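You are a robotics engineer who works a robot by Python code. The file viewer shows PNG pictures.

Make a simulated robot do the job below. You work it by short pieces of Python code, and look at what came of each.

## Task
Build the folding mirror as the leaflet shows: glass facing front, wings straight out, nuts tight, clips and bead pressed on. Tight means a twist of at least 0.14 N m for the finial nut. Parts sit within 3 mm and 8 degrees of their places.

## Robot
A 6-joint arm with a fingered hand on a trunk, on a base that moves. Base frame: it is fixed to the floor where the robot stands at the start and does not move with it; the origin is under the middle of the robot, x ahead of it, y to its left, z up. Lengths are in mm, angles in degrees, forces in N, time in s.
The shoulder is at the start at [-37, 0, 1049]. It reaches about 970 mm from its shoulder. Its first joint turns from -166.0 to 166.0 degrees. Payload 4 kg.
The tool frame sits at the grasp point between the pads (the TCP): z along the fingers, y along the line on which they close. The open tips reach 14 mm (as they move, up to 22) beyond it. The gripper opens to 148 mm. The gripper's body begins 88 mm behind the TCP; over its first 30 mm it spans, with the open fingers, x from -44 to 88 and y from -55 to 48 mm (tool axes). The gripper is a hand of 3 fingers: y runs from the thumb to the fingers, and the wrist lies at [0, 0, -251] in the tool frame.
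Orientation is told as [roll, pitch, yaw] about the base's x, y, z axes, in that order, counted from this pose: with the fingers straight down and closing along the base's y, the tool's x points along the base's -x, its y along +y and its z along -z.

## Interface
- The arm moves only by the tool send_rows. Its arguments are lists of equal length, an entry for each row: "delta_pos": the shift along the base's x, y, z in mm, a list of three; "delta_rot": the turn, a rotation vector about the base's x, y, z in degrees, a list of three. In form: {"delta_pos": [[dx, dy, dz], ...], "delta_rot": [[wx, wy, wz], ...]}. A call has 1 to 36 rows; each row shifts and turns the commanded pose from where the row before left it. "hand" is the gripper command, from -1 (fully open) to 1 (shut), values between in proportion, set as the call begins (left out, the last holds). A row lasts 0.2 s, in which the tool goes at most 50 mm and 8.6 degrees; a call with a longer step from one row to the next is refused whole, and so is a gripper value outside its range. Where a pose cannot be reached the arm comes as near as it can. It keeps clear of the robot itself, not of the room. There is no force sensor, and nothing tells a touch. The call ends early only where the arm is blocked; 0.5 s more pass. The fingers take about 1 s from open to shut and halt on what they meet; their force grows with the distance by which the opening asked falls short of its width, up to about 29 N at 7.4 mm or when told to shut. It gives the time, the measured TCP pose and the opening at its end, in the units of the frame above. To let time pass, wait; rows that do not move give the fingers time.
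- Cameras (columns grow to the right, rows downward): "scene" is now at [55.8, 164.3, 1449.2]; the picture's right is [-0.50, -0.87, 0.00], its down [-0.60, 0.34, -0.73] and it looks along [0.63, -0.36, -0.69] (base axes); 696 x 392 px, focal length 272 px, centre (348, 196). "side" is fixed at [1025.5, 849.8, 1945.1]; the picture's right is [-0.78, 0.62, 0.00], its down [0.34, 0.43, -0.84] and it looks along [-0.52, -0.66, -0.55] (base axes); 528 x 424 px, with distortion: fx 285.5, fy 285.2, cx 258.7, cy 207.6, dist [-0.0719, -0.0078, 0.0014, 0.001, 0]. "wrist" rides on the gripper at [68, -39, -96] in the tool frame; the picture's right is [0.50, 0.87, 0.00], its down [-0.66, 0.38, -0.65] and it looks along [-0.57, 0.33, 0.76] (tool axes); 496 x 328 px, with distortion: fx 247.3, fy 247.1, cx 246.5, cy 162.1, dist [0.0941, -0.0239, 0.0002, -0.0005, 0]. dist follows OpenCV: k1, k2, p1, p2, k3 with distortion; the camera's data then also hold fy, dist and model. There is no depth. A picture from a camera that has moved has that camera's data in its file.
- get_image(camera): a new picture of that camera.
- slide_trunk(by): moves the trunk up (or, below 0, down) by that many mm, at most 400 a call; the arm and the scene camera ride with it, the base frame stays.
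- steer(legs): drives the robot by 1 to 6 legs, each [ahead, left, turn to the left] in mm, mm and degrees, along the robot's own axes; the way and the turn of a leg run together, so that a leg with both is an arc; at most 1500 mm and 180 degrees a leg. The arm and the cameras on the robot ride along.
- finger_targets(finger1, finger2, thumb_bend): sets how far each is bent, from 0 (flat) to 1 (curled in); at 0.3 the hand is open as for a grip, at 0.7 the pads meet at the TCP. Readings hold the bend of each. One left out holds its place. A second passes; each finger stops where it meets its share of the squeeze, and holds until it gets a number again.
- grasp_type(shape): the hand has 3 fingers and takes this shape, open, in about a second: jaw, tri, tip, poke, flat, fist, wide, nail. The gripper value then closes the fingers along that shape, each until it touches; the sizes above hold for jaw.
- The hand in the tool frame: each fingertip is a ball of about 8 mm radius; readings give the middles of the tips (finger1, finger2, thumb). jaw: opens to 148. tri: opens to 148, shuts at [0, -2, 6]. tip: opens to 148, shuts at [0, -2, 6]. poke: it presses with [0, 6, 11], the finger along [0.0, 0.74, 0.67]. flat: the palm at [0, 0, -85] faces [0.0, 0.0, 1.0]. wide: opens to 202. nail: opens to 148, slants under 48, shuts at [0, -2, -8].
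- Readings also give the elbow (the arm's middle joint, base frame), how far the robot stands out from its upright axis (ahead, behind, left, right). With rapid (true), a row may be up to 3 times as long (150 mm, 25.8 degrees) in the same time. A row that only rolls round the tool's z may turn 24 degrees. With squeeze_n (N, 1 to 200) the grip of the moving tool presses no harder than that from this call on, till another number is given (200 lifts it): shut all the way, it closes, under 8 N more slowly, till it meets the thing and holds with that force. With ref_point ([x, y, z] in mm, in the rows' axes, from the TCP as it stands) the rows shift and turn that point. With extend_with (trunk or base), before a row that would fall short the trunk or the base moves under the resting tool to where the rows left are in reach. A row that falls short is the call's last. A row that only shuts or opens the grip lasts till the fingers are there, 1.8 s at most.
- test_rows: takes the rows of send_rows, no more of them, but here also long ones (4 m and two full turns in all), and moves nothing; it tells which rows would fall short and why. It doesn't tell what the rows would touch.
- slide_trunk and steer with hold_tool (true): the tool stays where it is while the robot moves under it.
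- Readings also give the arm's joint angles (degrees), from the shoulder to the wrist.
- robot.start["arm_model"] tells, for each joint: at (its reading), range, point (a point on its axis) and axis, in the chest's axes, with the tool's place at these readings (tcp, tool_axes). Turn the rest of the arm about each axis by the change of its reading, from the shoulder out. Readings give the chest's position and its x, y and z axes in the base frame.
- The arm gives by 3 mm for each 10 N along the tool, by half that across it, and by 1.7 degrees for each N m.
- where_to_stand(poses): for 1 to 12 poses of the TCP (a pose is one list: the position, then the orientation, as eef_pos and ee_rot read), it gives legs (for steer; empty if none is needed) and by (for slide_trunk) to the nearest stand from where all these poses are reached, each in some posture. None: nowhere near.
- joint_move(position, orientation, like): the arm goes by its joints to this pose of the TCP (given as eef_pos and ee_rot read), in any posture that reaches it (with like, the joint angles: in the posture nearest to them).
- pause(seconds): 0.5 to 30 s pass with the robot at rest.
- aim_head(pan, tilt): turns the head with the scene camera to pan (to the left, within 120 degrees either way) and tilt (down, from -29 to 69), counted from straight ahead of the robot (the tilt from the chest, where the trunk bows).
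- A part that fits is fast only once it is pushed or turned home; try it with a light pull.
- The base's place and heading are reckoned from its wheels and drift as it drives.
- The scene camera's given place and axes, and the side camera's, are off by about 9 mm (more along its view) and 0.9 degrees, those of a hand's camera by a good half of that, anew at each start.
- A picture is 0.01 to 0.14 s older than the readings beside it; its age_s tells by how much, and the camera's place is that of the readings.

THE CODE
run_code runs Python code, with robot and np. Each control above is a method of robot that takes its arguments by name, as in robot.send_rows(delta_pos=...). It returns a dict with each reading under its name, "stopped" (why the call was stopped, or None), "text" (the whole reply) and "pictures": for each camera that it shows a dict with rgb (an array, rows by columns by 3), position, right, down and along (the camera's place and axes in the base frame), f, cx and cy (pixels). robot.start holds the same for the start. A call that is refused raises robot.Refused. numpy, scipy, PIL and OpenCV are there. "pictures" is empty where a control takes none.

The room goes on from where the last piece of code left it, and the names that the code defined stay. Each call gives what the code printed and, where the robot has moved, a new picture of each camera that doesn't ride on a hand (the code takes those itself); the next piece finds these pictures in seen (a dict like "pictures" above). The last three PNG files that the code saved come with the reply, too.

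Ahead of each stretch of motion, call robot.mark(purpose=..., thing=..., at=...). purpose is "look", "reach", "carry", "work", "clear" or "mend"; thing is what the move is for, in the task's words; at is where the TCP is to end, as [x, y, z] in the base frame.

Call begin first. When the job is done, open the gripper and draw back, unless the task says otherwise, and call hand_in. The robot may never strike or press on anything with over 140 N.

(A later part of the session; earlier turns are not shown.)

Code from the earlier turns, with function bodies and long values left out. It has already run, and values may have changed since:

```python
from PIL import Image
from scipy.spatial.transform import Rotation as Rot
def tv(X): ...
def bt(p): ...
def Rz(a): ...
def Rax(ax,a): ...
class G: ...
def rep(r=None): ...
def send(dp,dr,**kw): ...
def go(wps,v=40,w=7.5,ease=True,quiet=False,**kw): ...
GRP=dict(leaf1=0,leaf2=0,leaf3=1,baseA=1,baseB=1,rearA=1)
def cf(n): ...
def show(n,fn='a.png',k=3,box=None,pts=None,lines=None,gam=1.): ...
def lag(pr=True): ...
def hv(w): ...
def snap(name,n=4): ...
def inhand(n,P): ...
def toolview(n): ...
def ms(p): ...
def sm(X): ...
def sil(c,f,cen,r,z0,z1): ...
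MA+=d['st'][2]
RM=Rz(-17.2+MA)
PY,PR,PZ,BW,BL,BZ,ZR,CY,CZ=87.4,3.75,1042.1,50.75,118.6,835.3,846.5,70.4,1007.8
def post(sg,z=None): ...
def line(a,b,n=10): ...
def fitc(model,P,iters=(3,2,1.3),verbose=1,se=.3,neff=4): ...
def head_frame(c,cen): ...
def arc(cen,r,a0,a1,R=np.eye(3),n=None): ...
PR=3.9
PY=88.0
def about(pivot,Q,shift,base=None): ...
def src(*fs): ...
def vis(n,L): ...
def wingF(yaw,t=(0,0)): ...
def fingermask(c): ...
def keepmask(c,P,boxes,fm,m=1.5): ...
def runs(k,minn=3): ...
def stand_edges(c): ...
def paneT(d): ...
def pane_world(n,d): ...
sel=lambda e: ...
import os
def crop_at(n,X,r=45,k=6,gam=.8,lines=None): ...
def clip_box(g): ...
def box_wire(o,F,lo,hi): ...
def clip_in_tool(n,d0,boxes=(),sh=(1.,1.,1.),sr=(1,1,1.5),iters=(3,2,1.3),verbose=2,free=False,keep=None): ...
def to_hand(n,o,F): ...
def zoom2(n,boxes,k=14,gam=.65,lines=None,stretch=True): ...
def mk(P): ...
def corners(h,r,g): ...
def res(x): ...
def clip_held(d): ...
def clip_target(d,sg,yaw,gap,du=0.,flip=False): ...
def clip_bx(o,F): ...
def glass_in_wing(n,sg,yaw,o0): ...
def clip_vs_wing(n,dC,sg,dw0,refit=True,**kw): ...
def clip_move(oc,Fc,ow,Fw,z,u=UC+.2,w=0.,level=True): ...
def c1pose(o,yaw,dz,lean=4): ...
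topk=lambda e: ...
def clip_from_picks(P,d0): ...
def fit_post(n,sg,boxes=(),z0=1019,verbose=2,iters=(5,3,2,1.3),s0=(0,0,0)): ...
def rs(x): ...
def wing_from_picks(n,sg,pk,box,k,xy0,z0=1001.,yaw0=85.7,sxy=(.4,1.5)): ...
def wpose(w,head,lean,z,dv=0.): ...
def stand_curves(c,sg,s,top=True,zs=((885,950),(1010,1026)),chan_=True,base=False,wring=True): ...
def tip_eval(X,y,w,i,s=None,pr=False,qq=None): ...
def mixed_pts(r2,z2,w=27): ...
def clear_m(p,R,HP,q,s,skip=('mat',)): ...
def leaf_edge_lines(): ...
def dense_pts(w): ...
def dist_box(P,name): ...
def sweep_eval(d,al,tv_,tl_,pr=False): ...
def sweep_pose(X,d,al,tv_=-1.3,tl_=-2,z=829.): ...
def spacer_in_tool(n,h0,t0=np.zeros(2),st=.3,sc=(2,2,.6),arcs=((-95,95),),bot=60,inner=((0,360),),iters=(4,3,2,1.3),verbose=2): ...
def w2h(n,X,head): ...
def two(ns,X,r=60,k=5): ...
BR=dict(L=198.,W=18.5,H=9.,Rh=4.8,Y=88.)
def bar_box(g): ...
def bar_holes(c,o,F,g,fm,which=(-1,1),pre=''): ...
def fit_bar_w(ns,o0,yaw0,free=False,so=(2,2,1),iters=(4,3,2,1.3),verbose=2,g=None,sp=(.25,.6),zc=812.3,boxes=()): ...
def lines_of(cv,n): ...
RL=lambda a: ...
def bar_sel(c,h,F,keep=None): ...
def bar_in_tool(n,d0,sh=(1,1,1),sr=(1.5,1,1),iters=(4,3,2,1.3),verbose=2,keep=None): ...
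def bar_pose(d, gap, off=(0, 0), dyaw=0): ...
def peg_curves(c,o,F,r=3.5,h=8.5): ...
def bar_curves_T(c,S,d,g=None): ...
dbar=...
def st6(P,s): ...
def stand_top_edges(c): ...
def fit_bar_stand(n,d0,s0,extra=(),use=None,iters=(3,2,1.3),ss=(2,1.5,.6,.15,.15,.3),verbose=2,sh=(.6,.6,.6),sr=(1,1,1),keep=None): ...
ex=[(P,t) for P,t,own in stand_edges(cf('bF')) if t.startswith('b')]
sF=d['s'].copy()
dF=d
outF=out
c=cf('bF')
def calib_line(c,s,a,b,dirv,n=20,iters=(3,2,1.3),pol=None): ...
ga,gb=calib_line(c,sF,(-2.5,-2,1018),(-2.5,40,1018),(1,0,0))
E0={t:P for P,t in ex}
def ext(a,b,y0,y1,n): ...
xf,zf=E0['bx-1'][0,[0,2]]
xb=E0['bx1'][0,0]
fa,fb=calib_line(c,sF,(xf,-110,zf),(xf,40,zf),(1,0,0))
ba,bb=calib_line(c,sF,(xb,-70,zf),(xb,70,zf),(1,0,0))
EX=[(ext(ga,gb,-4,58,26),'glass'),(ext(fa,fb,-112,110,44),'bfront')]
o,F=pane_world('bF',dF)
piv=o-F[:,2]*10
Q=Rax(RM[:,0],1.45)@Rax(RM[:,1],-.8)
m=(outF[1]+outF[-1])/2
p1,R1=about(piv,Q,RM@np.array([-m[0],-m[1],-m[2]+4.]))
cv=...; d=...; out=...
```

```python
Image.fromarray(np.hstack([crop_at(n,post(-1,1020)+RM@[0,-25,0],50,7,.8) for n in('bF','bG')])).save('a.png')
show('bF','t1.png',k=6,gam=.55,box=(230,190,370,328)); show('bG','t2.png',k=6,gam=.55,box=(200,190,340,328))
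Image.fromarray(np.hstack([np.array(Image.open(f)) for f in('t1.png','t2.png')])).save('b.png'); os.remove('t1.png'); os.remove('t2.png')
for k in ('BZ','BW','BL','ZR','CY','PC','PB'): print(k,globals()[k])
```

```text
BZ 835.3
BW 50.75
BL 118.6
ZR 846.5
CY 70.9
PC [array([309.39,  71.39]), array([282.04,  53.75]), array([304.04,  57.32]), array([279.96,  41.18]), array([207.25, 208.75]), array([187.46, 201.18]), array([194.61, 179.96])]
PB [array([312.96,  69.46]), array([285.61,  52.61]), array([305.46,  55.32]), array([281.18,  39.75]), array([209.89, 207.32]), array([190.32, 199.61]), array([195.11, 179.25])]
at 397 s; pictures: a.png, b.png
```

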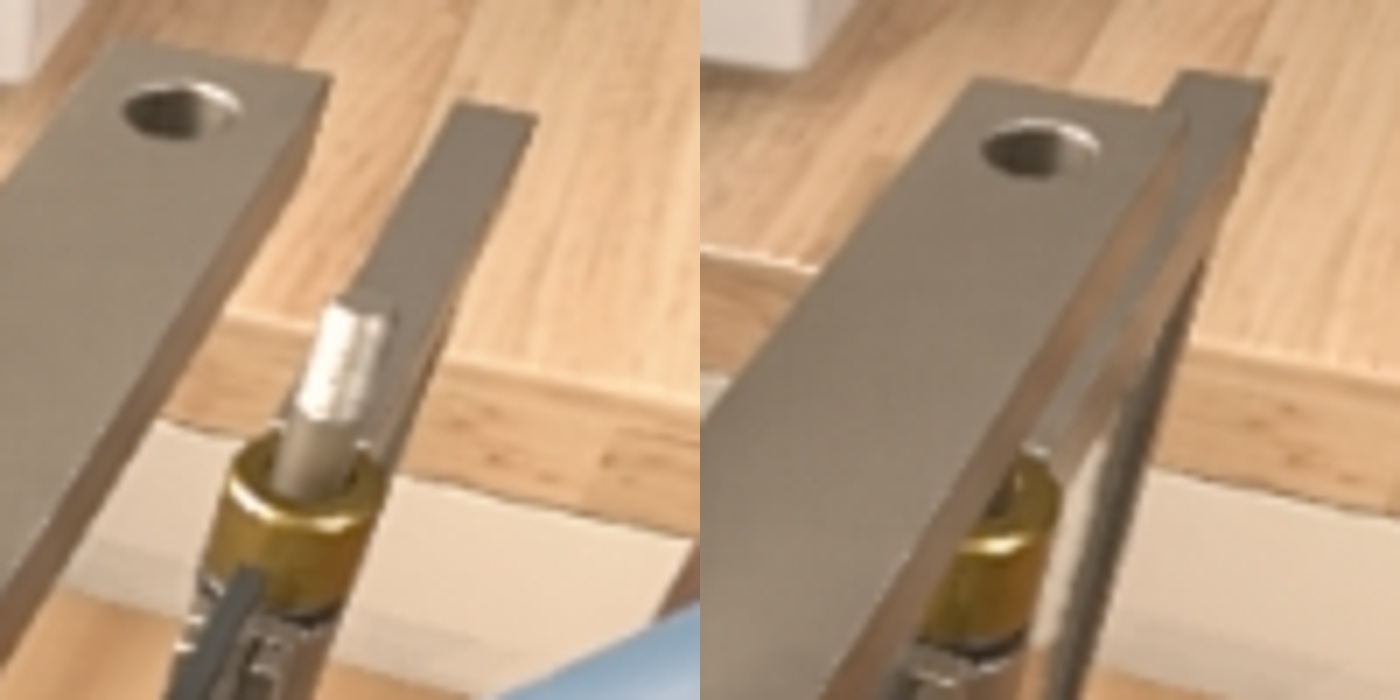

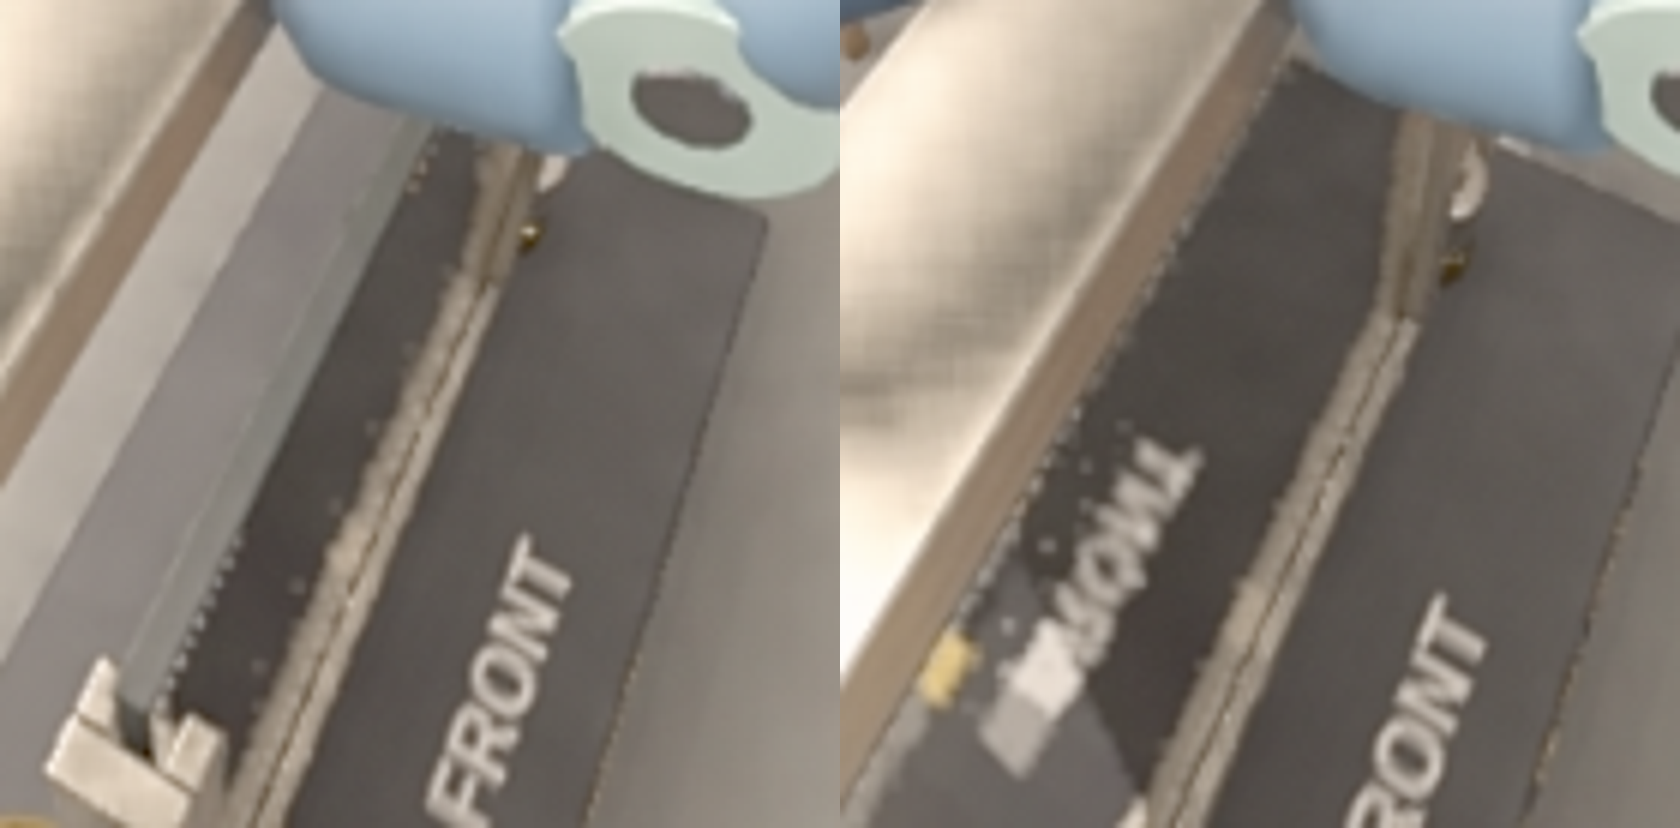

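```python
c=cf('bF')
ra,rb=calib_line(c,sF,(-5.75,-60,ZR),(-5.75,62,ZR),(1,0,0),n=40); print('rail',ra,rb)
ea,eb=calib_line(c,sF,(-48,-BL,BZ),(-17,-BL,BZ),(0,1,0),n=14); print('base end',ea,eb)
# right spacer centre
def sp_curves(c,s,e,full=True):
    cam=(sm(c['position'])-s[:3]); fake=dict(position=cam); f=lambda P: np.asarray(P,float); cen=np.array([e[0],-PY+e[1],1017.7+e[2]]); Hf=head_frame(fake,cen); out=[]
    for i,(a,b) in enumerate(sil(fake,f,cen[:2],8.85,cen[2]-12,cen[2]-2)):
        if full or i==1: out.append((line(a,b,7),'spsil%d'%i))
    out.append((arc(cen-[0,0,13.6],8.7,195,245,Hf,n=8),'spbot')); out.append((arc(cen,8.7,-85,-35,Hf,n=6),'sptopR'))
    if full: out.append((arc(cen,8.7,40,85,Hf,n=6),'sptopL'))
    return out
de,cv=fitc(lambda d:([(c,st6(P,sF),t) for P,t in sp_curves(c,sF,d['e'])],np.zeros(1)),dict(e=(np.zeros(3),np.array([.6,.6,.3]))),verbose=2)
eSP=de['e']; L_=[x[1] for x in cv]
# clip end
yc=-(88+11+88.2); ca,cb=calib_line(c,sF,(-4.5,yc,1016.6),(4.5,yc,1016.6),(0,1,0),n=7,iters=(4,3,2,1.3)); print('clip end',ca,cb)
cfa,cfb=calib_line(c,sF,(-5.9,ca[1]+3,1016.6),(-5.9,ca[1]+25,1016.6),(1,0,0),n=8); print('clip front',cfa,cfb)
cba,cbb=calib_line(c,sF,(5.9,ca[1]+3,1016.6),(5.9,ca[1]+50,1016.6),(1,0,0),n=14); print('clip back',cba,cbb)
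L_+=[st6(line(a,b),sF) for a,b in((ca,cb),(cfa,cfb),(cba,cbb))]
Image.fromarray(crop_at('bF',post(-1,1020)+RM@[0,-25,0],50,10,.8,lines=L_)).save('a.png')
def EXn(n): return [(line(ra,rb,40),'rail'),(ext(fa,fb,-112,110,44),'bfront'),(line(ea,eb,12),'bend'),(line(ca,cb,7),'clipend'),(line(cba,cbb,24),'clipback')]+sp_curves(cf(n),sF,eSP,False)
d,out,cv=fit_bar_stand('bG',dF,np.array([-.2,-.6,-.4,.06,.06,0]),extra=EXn('bG'),use=lambda t:not t.startswith(('ptop','psil','ch')),ss=(1.5,1.2,.5,.12,.12,.3),iters=(4,3,2,1.3))
show('bG','b.png',k=4,gam=.8,box=(170,40,410,328),lines=cv)
```

```text
cost 3.3 e [ 0.62 -0.27]+-[0.15 0.2 ]
  l:0.01/0.08(n32,S78)
rail [ -5.13 -60.   846.5 ] [ -6.02  62.   846.5 ]
cost 16.3 e [-0.81  2.58]+-[0.44 0.38]
  l:-0.02/0.23(n13,S116)
base end [ -48.   -119.41  835.3 ] [ -17.   -116.02  835.3 ]
cost 28.1 e [ 0.25 -0.57  0.41]+-[0.09 0.36 0.25]
  spsil0:0.23/0.24(n7,S120); spsil1:0.00/0.02(n7,S152); spbot:-0.71/0.71(n4,S56); sptopR:-0.50/0.50(n6,S75); sptopL:-0.15/0.15(n6,S123)
cost 0.8 e [ 0.33 -0.16]+-[0.42 0.43]
  l:0.02/0.09(n7,S94)
clip end [  -4.5  -186.87 1016.6 ] [   4.5  -187.36 1016.6 ]
cost 0.9 e [1.61 0.65]+-[0.18 0.18]
  l:-0.00/0.02(n8,S109)
clip front [  -4.29 -183.87 1016.6 ] [  -5.25 -161.87 1016.6 ]
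cost 2.5 e [1.74 1.63]+-[0.16 0.15]
  l:0.00/0.07(n14,S82)
clip back [   7.64 -183.87 1016.6 ] [   7.53 -136.87 1016.6 ]
cost 72.7 h [-0.37 -5.35 -8.38]+-[0.17 0.07 0.21] | r [ 3.86 -1.58  0.49]+-[0.34 0.1  0.05] | s [-0.3  -1.26 -0.96  0.08  0.04 -0.06]+-[0.27 0.4  0.29 0.08 0.06 0.15]
  x:-y+z:0.12/0.12(n15,S56); x:-y+z:-0.06/0.09(n10,S128); x:+y-z:-0.20/0.37(n16,S24); x:+y-z:0.18/0.20(n5,S27); x:+y+z:-0.27/0.31(n18,S37); x:+y+z:-0.24/0.24(n10,S78); y:+z-x:-0.00/0.04(n7,S64); z:-x+y:-0.04/0.24(n4,S8); hole-1:0.27/0.41(n25,S69); pegbase:-0.16/0.16(n11,S69); pegsil:-0.02/0.21(n4,S49); pegsil:-0.22/0.22(n5,S32); rail:0.10/0.15(n27,S64); bfront:-0.01/0.09(n21,S30); bend:-0.65/0.65(n10,S40); clipend:0.15/0.18(n7,S66); spsil1:0.23/0.23(n7,S100); spbot:-0.97/0.97(n3,S70); sptopR:-0.14/0.14(n5,S75)
hole bottom - post top: L [ 1.54 -0.33  4.65] R [ 0.6  -0.32  3.86] roll 0.56
at 397 s; pictures: a.png, b.png
```

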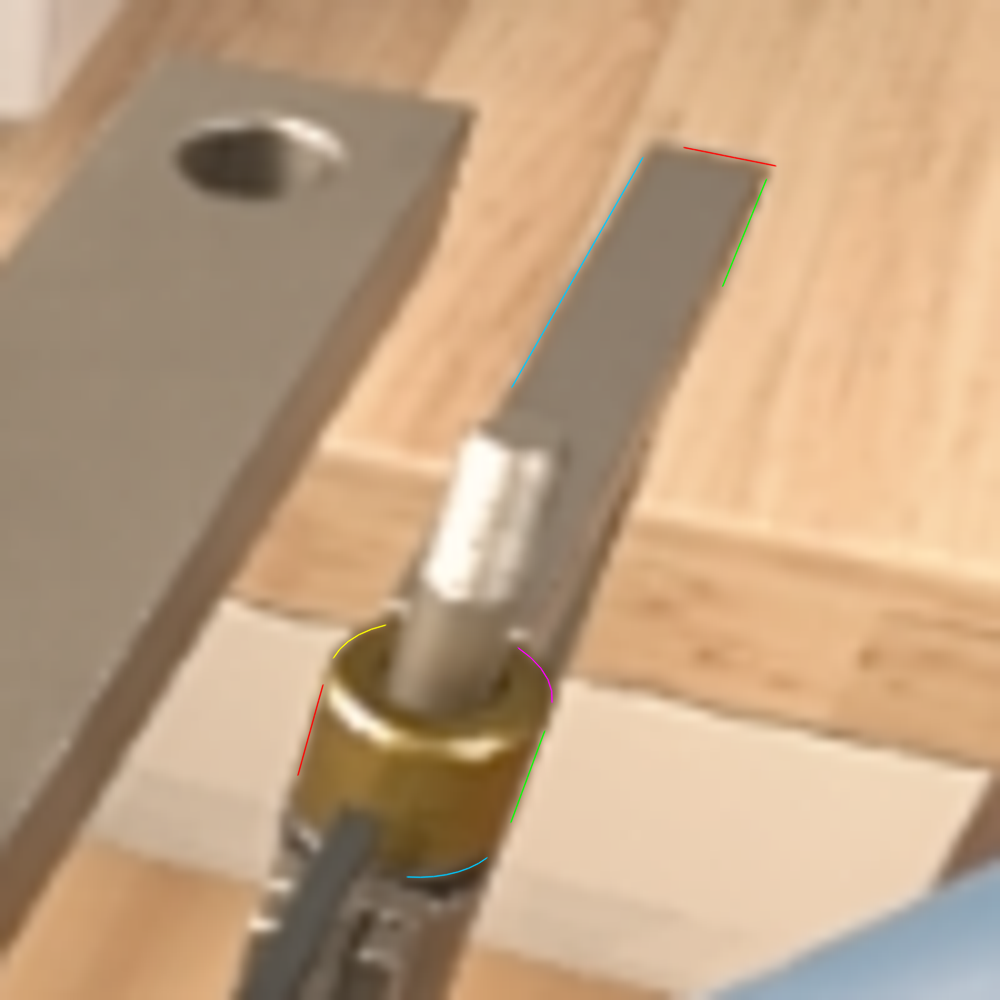

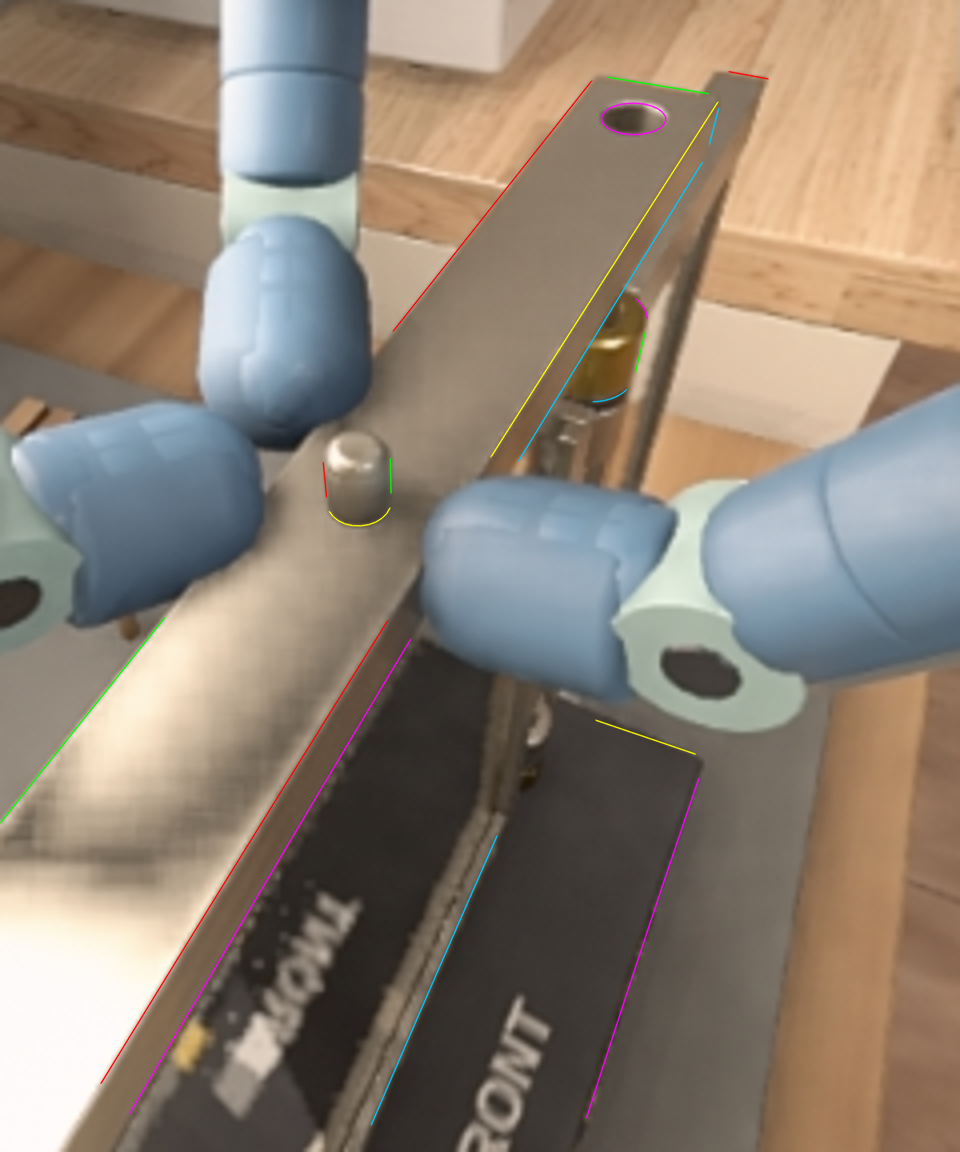

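```python
def EXn(n): return [(line(ra,rb,40),'rail'),(ext(fa,fb,-112,110,44),'bfront'),(line((-48,-BL-.3,BZ),(-17,-BL-.3,BZ),12),'bend'),(line(ca,cb,7),'clipend'),(line(cba,cbb,24),'clipback')]+sp_curves(cf(n),sF,eSP,False)
USE=lambda t:not t.startswith(('ptop','psil','ch'))
dG,out,cv=fit_bar_stand('bG',dF,np.array([-.2,-.6,-.4,.06,.06,0]),extra=EXn('bG'),use=USE,ss=(1.5,1.2,.5,.12,.12,.3),iters=(4,3,2,1.3),verbose=1)
o,F=pane_world('bG',dG); m=(out[1]+out[-1])/2
p1,R1=about(o-F[:,2]*10,Rz(.27),RM@np.array([-m[0]+.05,-m[1],-2.3]))
go([(p1,R1)],v=2)
snap('bH'); lag()
dH,out,cv=fit_bar_stand('bH',dG,dG['s'],extra=EXn('bH'),use=USE,ss=(1.5,1.2,.5,.12,.12,.3),iters=(3,2,1.3))
show('bH','a.png',k=4,gam=.8,box=(170,40,410,328),lines=cv)
```

```text
cost 63.2 h [-0.37 -5.35 -8.38]+-[0.17 0.07 0.21] | r [ 3.86 -1.58  0.49]+-[0.34 0.1  0.05] | s [-0.31 -1.17 -0.91  0.08  0.04 -0.07]+-[0.26 0.36 0.26 0.07 0.06 0.15]
hole bottom - post top: L [ 1.54 -0.41  4.6 ] R [ 0.62 -0.41  3.83] roll 0.56
t 397.2 stop None | tcp [ 548.96 -103.18 1045.3 ] cmd [ 548.87 -103.39 1045.58] rot [3.2, 1.8, -110.9] w 22.1 q [46.2, 5.7, 0.0, 129.2, 10.6, 41.2, -50.5]
true [ 549.02 -103.55 1045.75] lag [ 0.15 -0.16  0.17] rot lag [-0.28  0.25  0.14]
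cost 65.5 h [-0.16 -5.47 -8.68]+-[0.18 0.08 0.23] | r [ 4.4  -1.44  0.43]+-[0.37 0.1  0.05] | s [-0.7  -1.46 -0.2   0.05  0.1  -0.15]+-[0.22 0.38 0.24 0.08 0.06 0.09]
  x:-y+z:0.10/0.11(n15,S62); x:-y+z:-0.07/0.07(n10,S132); x:+y-z:-0.23/0.37(n13,S25); x:+y-z:0.51/0.51(n10,S36); x:+y+z:-0.24/0.30(n18,S35); x:+y+z:-0.29/0.29(n10,S85); y:+z-x:-0.02/0.18(n8,S53); z:-x+y:0.05/0.20(n4,S9); hole-1:0.29/0.38(n25,S68); pegbase:-0.21/0.22(n11,S72); pegsil:-0.04/0.20(n4,S54); pegsil:-0.24/0.24(n5,S35); rail:0.00/0.17(n28,S65); bfront:0.04/0.13(n22,S30); bend:0.08/0.10(n12,S39); clipend:-0.01/0.02(n6,S74); clipback:-0.01/0.01(n4,S85); spsil1:0.15/0.15(n7,S98); spbot:-1.35/1.35(n2,S84); sptopR:-0.10/0.10(n4,S83)
hole bottom - post top: L [-1.11  0.64  2.78] R [-0.25  0.65  1.61] roll 1.18
at 397 s; pictures: scene, side, a.png
```

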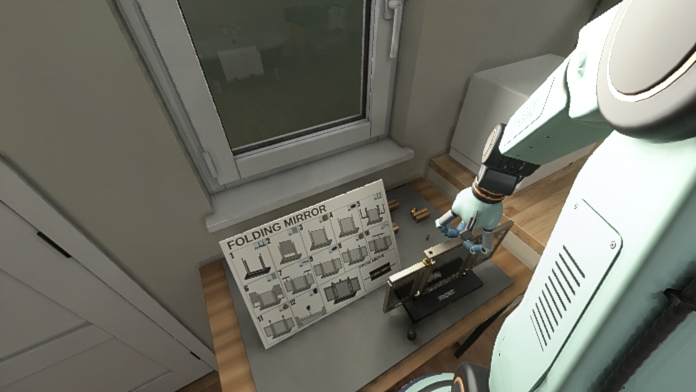

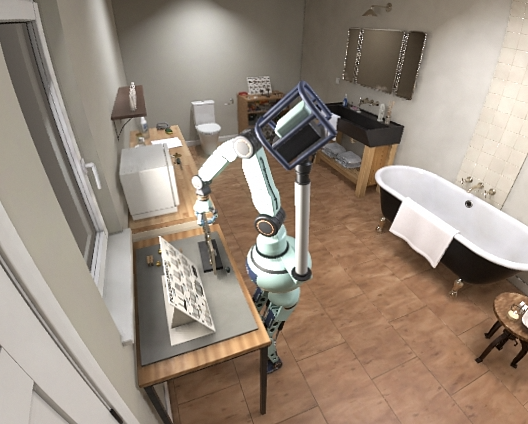

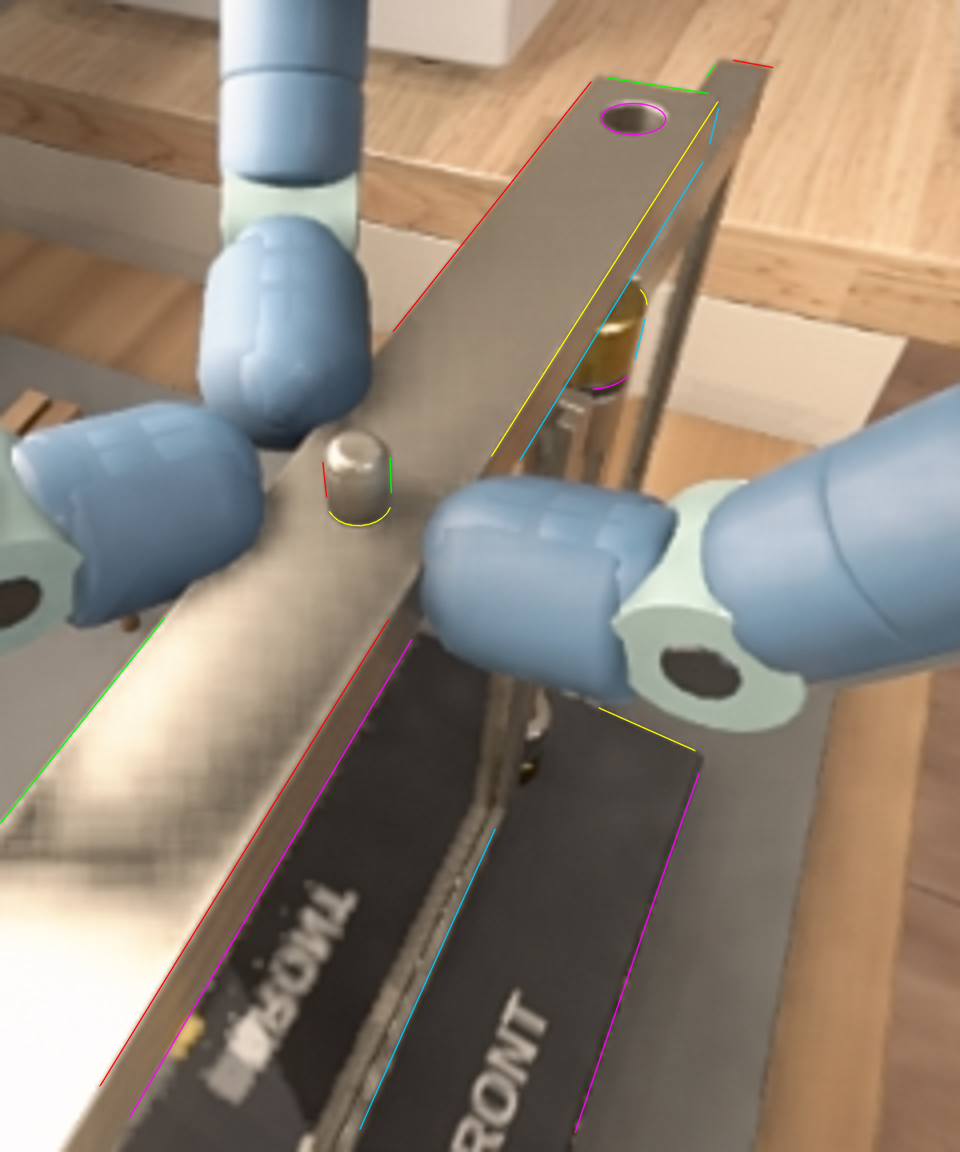

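```python
go([(G.p+RM@[.45,-.45,-1.5],None),(G.p+RM@[.45,-.45,-7],None)],v=2)
snap('bI'); lag(); print(G.s['fingertips'])
dI,out,cv=fit_bar_stand('bI',dH,dH['s'],extra=EXn('bI'),use=USE,ss=(1.5,1.2,.5,.12,.12,.3),iters=(4,3,2,1.3))
show('bI','a.png',k=4,gam=.8,box=(170,40,410,328),lines=cv)
```

```text
t 398.9 stop None | tcp [ 548.1  -104.81 1041.2 ] cmd [ 549.28 -103.88 1038.58] rot [3.4, 1.9, -110.8] w 18.2 q [46.2, 6.4, 0.0, 129.2, 10.7, 40.5, -50.7]
true [ 548.63 -104.72 1040.8 ] lag [-0.65 -0.85  2.22] rot lag [-0.2   0.12  0.24]
[[11.2, 7.7, -10.2], [-12.4, 6.8, -10.6], [0.7, -18.0, -8.1]]
cost 114.8 h [-0.89 -5.86 -7.89]+-[0.23 0.11 0.28] | r [ 6.76 -2.    0.5 ]+-[0.56 0.13 0.09] | s [-0.35 -1.83  0.04  0.16  0.01 -0.19]+-[0.22 0.41 0.24 0.09 0.06 0.09]
  x:-y+z:-0.23/0.61(n8,S24); x:-y+z:1.34/1.34(n4,S5); x:+y-z:0.52/0.56(n13,S21); x:+y-z:-0.26/0.37(n11,S43); x:+y+z:-0.46/0.46(n14,S54); y:+z-x:-0.16/0.91(n4,S9); z:-x+y:-1.27/1.27(n2,S11); hole-1:-0.17/0.57(n19,S40); pegbase:-0.30/0.42(n7,S18); pegsil:0.08/0.14(n4,S19); pegsil:-0.82/0.82(n2,S5); rail:-0.05/0.11(n28,S64); bfront:-0.05/0.21(n22,S28); bend:0.06/0.08(n12,S40); clipend:-0.00/0.10(n7,S67); clipback:0.01/0.03(n10,S88); spsil1:0.04/0.05(n7,S96); sptopR:-0.16/0.16(n3,S92)
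hole bottom - post top: L [-2.61 -0.95 -4.15] R [-1.45 -0.95 -3.5 ] roll 3.41
at 399 s; pictures: scene, side, a.png
```

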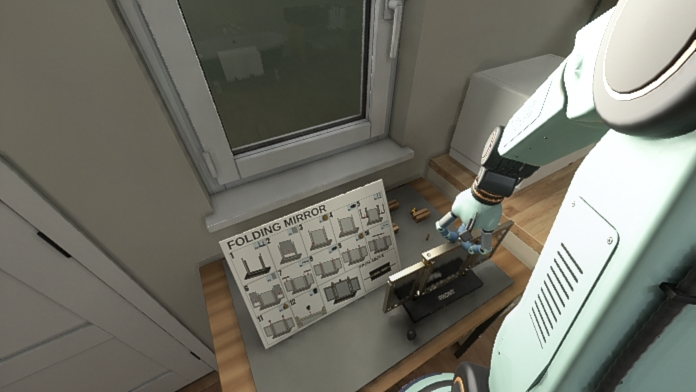

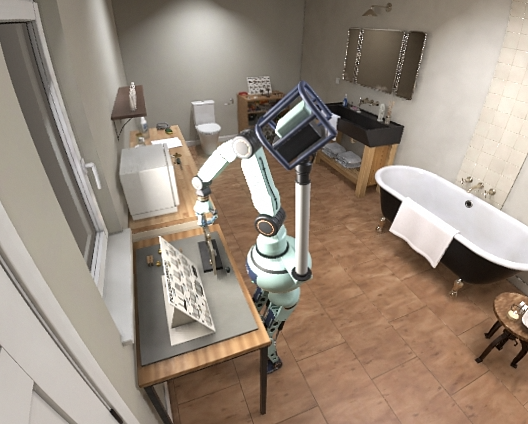

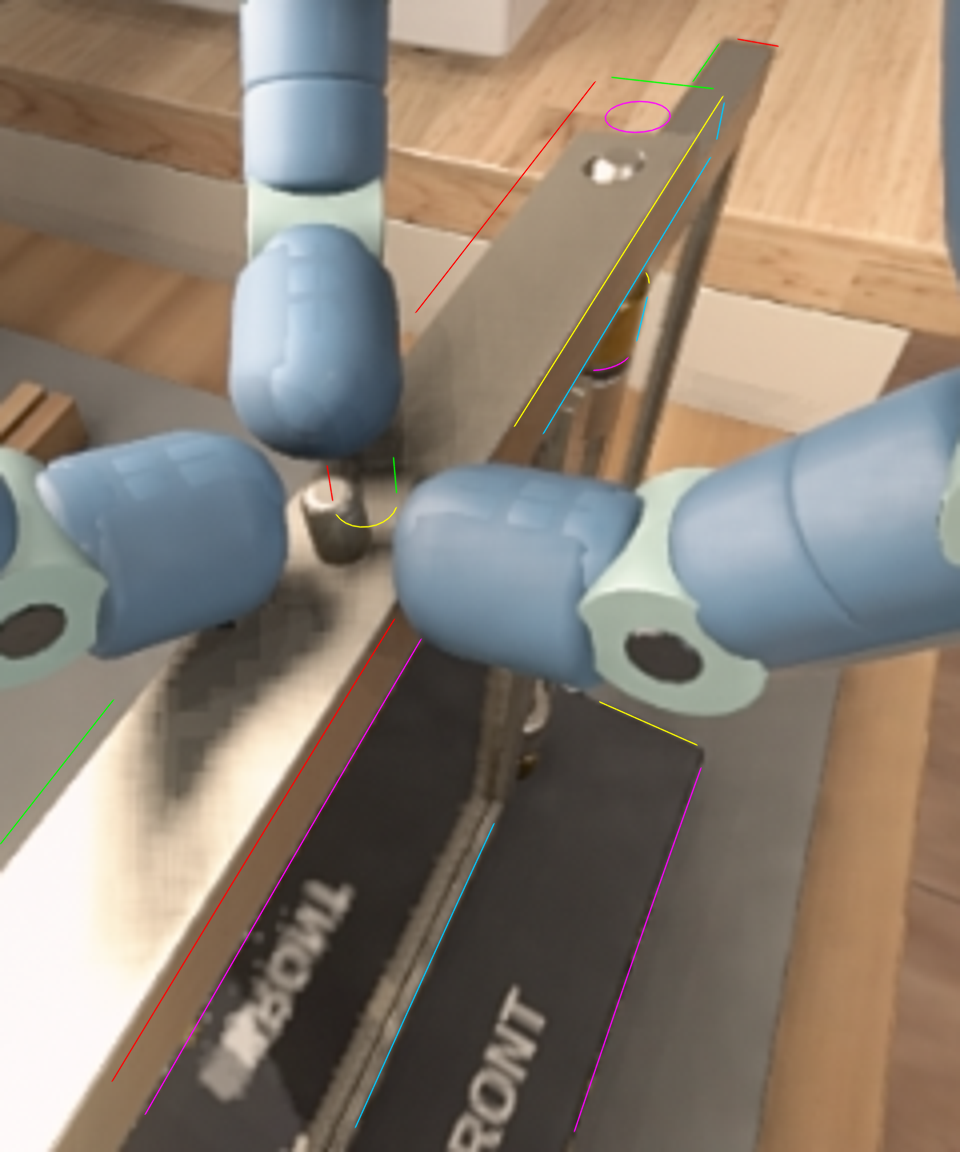

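```python
snap('bI2',6)
r=robot.get_image(camera='scene'); G.sc1=dict(r['pictures']['scene'])
im=np.mean([robot.get_image(camera='scene')['pictures']['scene']['rgb'].astype(float) for i in range(6)],0)
Image.fromarray(im.astype(np.uint8)).crop((385,205,505,295)).resize((1200,900),Image.BICUBIC).save('b.png')
show('bI2','a.png',k=4,gam=.8,box=(170,40,410,328))
Image.fromarray(np.hstack([crop_at('bI2',post(-1,1040),22,14,.8),crop_at('bI2',ms((0,0,1045)),44,7,.8)])).save('c.png')
```

```text
at 399 s; pictures: b.png, a.png, c.png
```

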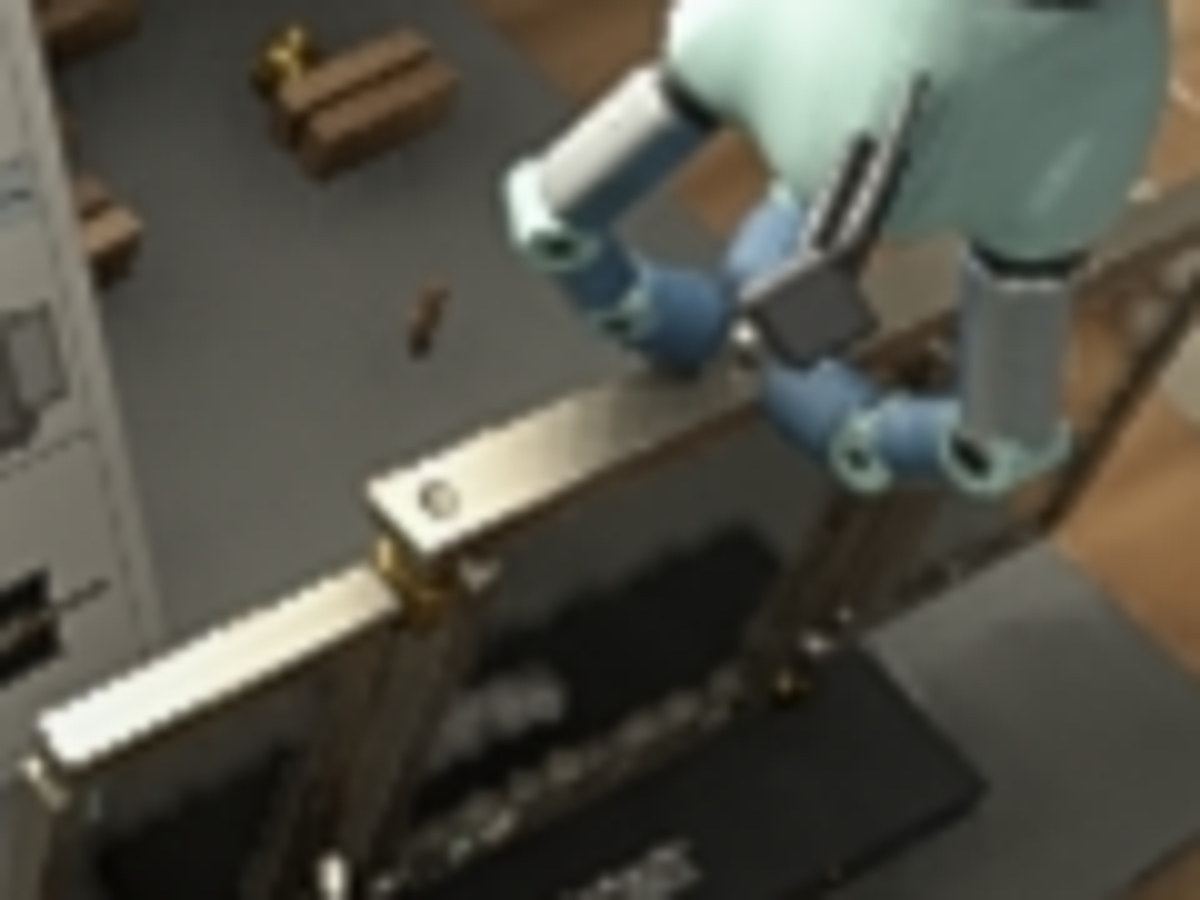

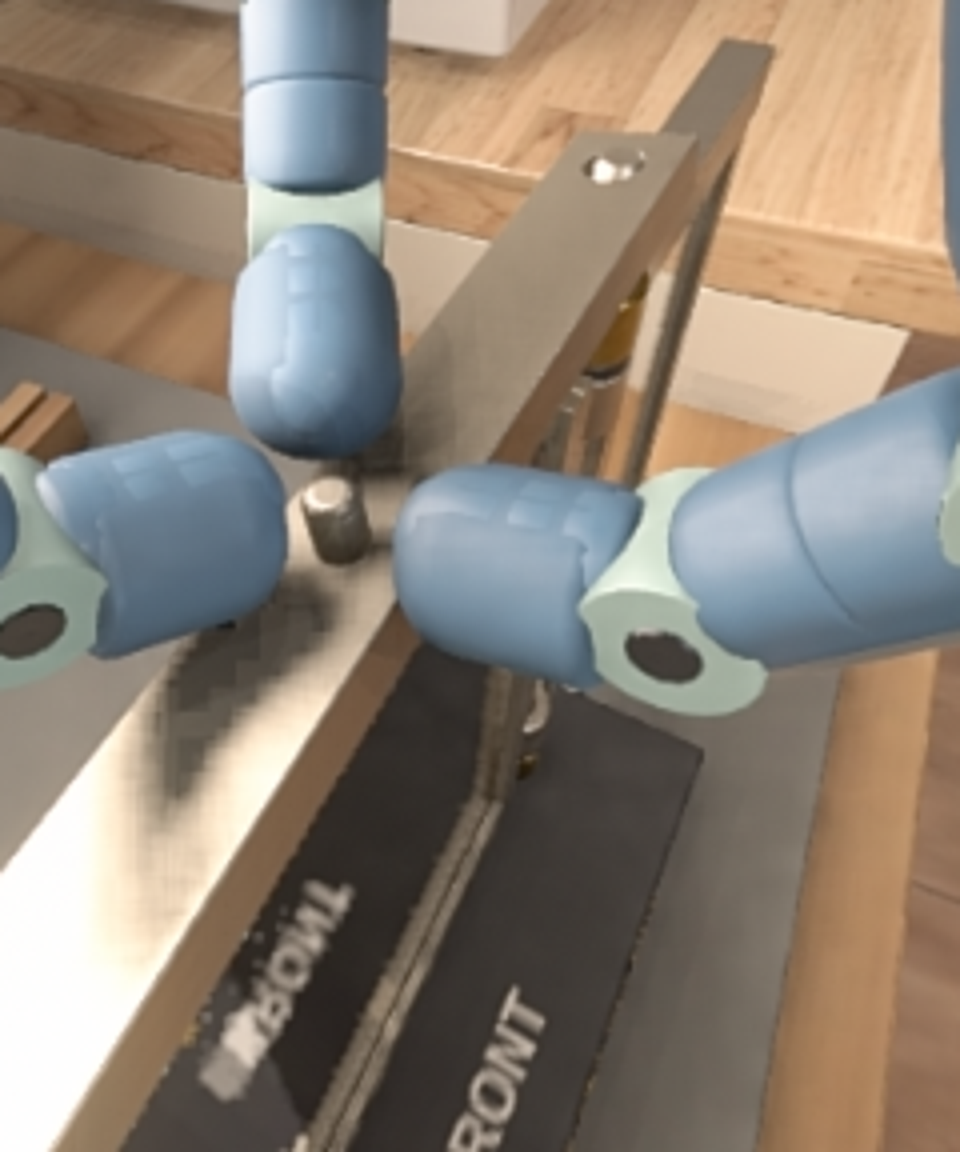

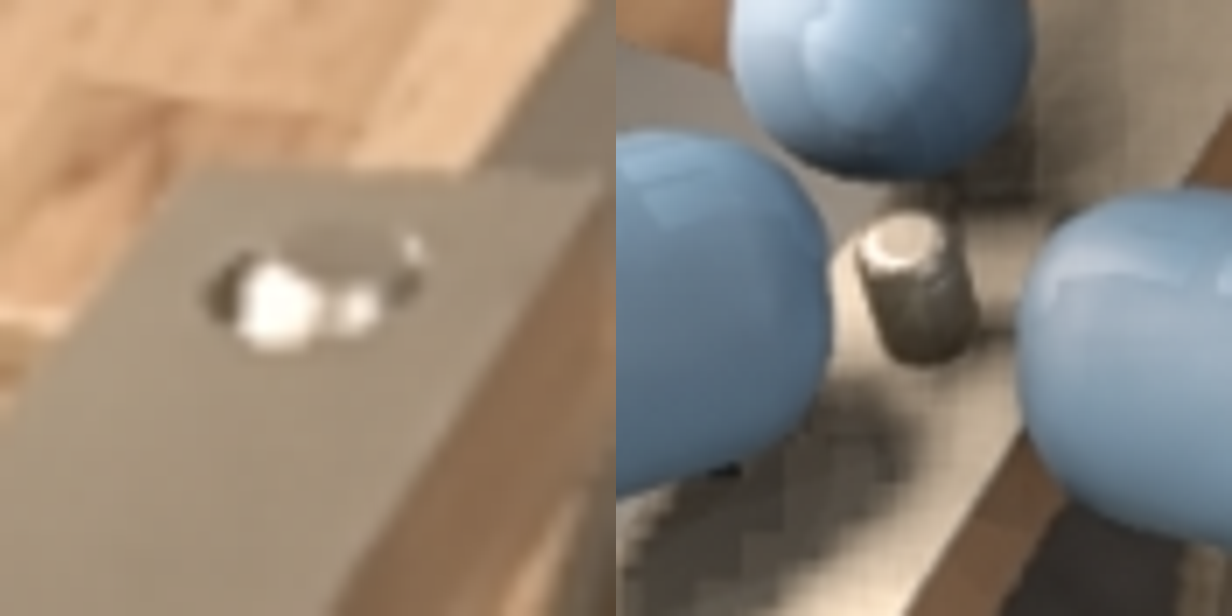

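```python
d0=to_hand('bI2',ms((-.3,-1.5,1042.)),Rax(RM[:,1],10)@wingF(MA+90)); print(d0)
d0,cv=bar_in_tool('bI2',d0,sh=(2,2,3),sr=(4,2,1),iters=(8,6,4,3,2,1.3),verbose=1)
dI,out,cv=fit_bar_stand('bI2',d0,dI['s'],extra=EXn('bI2'),use=USE,ss=(1.5,1.2,.5,.12,.12,.3),iters=(3,2,1.3),sh=(1,1,1),sr=(3,1,1))
show('bI2','a.png',k=4,gam=.8,box=(170,40,410,328),lines=cv)
```

```text
{'h': array([ 0.2 , -4.74, -1.47]), 'r': array([13.34, -1.91,  0.8 ])}
cost 29.1 h [-0.72 -3.45  0.48]+-[0.2  0.09 0.28] | r [13.84 -1.78  1.08]+-[0.34 0.12 0.06]
cost 32.5 h [-0.73 -3.45  0.5 ]+-[0.19 0.09 0.27] | r [13.86 -1.78  1.08]+-[0.34 0.12 0.06] | s [-0.34 -1.73  0.07  0.16  0.   -0.18]+-[0.23 0.47 0.26 0.1  0.06 0.1 ]
  x:-y+z:0.08/0.17(n13,S34); x:-y+z:-0.01/0.06(n10,S140); x:+y-z:-0.34/0.47(n9,S26); x:+y-z:0.05/0.17(n11,S46); x:+y+z:0.03/0.12(n16,S58); x:+y+z:-0.18/0.18(n11,S140); y:+z-x:0.08/0.12(n8,S28); z:-x+y:0.09/0.11(n3,S13); hole-1:0.03/0.26(n22,S68); pegbase:-0.14/0.16(n9,S69); pegsil:-0.03/0.03(n5,S159); pegsil:0.03/0.06(n5,S84); rail:-0.01/0.11(n28,S66); bfront:-0.02/0.20(n22,S29); bend:0.01/0.06(n12,S41); clipend:-0.03/0.09(n7,S67); clipback:0.03/0.05(n19,S91); spsil1:-0.03/0.11(n7,S98)
hole bottom - post top: L [ -0.23  -0.53 -12.01] R [ -0.52  -0.53 -11.84] roll 10.46
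at 399 s; pictures: a.png
```

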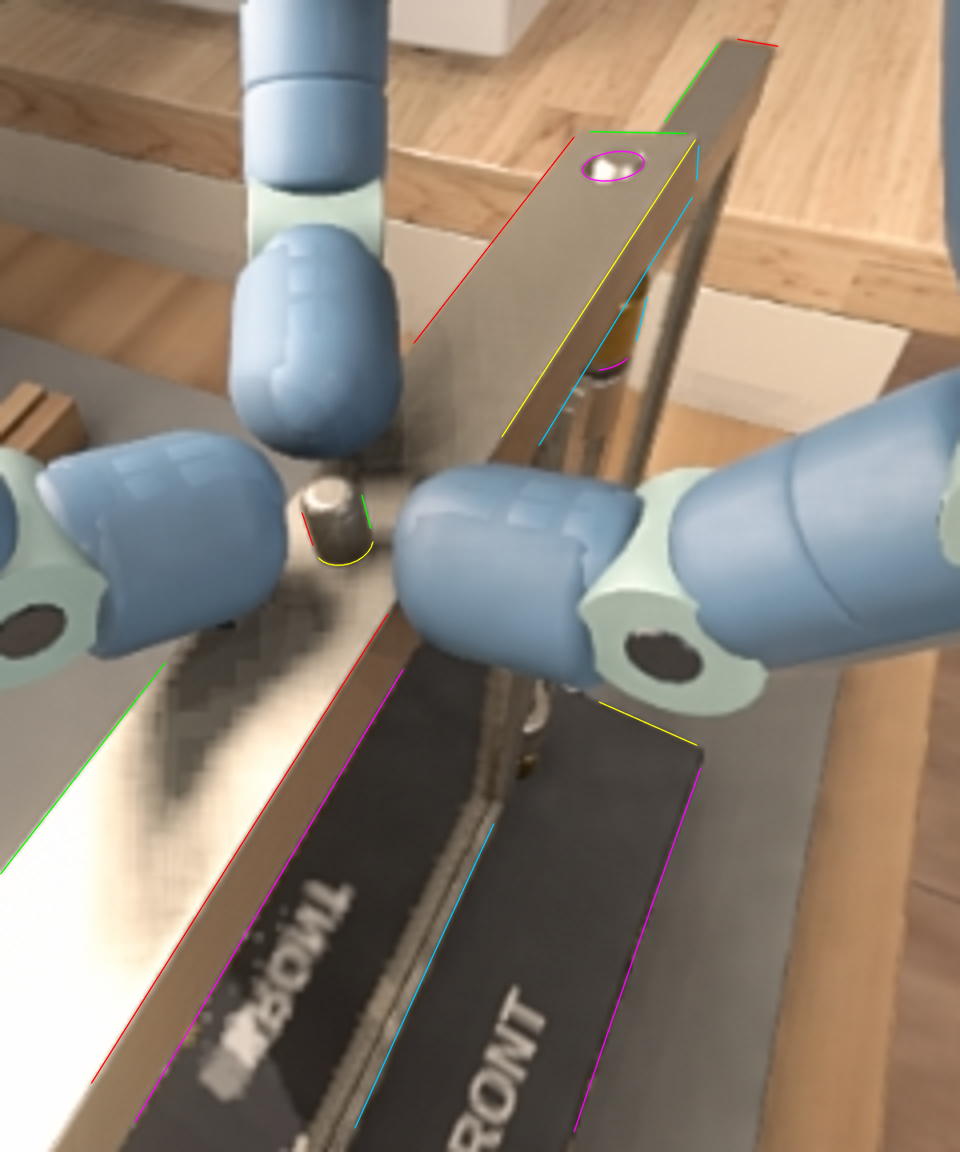

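```python
robot.mark(purpose='clear',thing='top bar',at=(G.p+[0,0,3]).tolist())
send([[0,0,2.],[0,0,1.],[0,0,0]],[[0,0,0]]*3,hand=hv(44)); rep()
snap('bJ'); lag(); print(G.s['fingertips'])
d0=to_hand('bJ',ms((-.3,-1.5,1028.)),wingF(MA+90))
show('bJ','a.png',k=4,gam=.8,box=(170,40,410,328),lines=vis('bJ',box_wire(*pane_world('bJ',d0),*bar_box(BR))))
```

```text
t 399.6 stop None | tcp [ 549.53 -103.32 1042.9 ] cmd [ 549.28 -103.88 1041.58] rot [3.3, 1.9, -110.9] w 46.0 q [46.2, 6.2, 0.0, 129.0, 10.7, 40.8, -50.6]
true [ 550.01 -103.89 1042.69] lag [ 0.73 -0.02  1.11] rot lag [-0.28  0.15  0.18]
[[24.8, 14.8, -7.3], [-26.2, 15.9, -7.6], [0.7, -31.1, -8.6]]
at 400 s; pictures: scene, side, a.png
```

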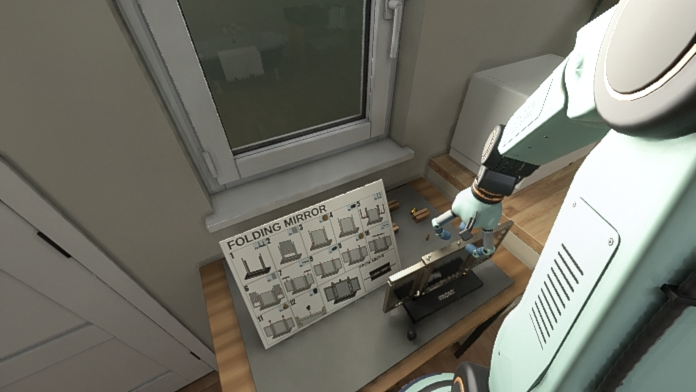

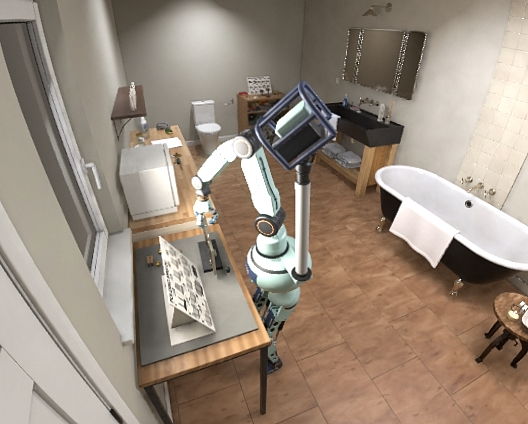

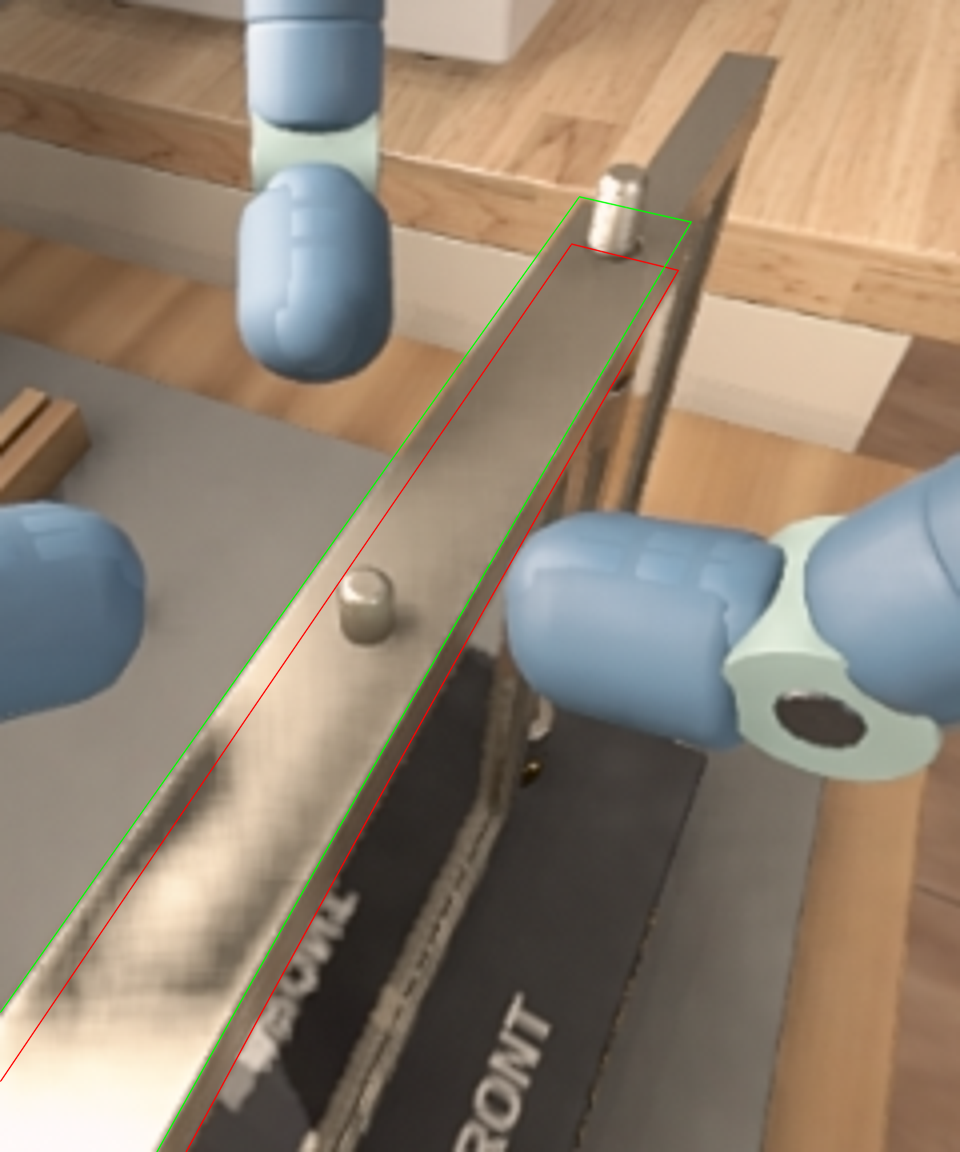

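```python
dJ,out,cv=fit_bar_stand('bJ',d0,dI['s'],extra=EXn('bJ'),use=lambda t:not t.startswith(('ch','sp','psil1','ptop1')),ss=(1.5,1.2,.5,.12,.12,.3),iters=(3,2,1.3),sh=(1,1,1),sr=(1,1,1))
Image.fromarray(np.hstack([crop_at(n,bt((805,-234,825)),50,6,.8) for n in('s4H','s4J')])).save('a.png')
Image.fromarray(np.hstack([crop_at(n,bt((825,-134,825)),40,7,.8) for n in('w4A','s3D')]+[crop_at('w4A',bt((805,-234,825)),40,7,.8)])).save('b.png')
for n in ('s4G','s4H','s4J','w4A'): print(n,GRP[n],tv(cf(n)['position']))
```

```text
cost 73.8 h [-1.16 -7.11 14.82]+-[0.28 0.11 0.45] | r [ 4.74 -2.26  1.05]+-[0.45 0.19 0.08] | s [-0.67 -0.37 -0.3   0.14  0.02 -0.11]+-[0.24 0.61 0.38 0.07 0.06 0.1 ]
  x:-y+z:-0.06/0.14(n34,S66); x:+y-z:0.46/0.72(n10,S43); x:+y-z:0.01/0.25(n14,S34); x:+y+z:-0.36/0.36(n31,S56); y:+z-x:-0.30/0.32(n6,S8); z:-x+y:-0.31/0.45(n3,S14); hole-1:0.78/1.15(n23,S52); pegbase:-0.10/0.12(n11,S84); pegsil:-0.14/0.14(n4,S94); pegsil:-0.04/0.06(n5,S34); psil-1:0.04/0.10(n6,S141); ptop-1:0.06/0.09(n6,S72); rail:0.15/0.21(n27,S61); bfront:-0.08/0.16(n21,S27); clipend:-0.08/0.19(n7,S57); clipback:0.00/0.04(n24,S86)
hole bottom - post top: L [  0.55  -1.05 -25.14] R [ -0.53  -1.04 -23.55] roll 1.43
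s4G 1 [ 830.1  -167.98  903.9 ]
s4H 1 [ 830.29 -168.38  903.22]
s4J 1 [ 840.52 -191.24  938.08]
w4A 4 [832.34 -40.92 965.57]
at 400 s; pictures: a.png, b.png
```

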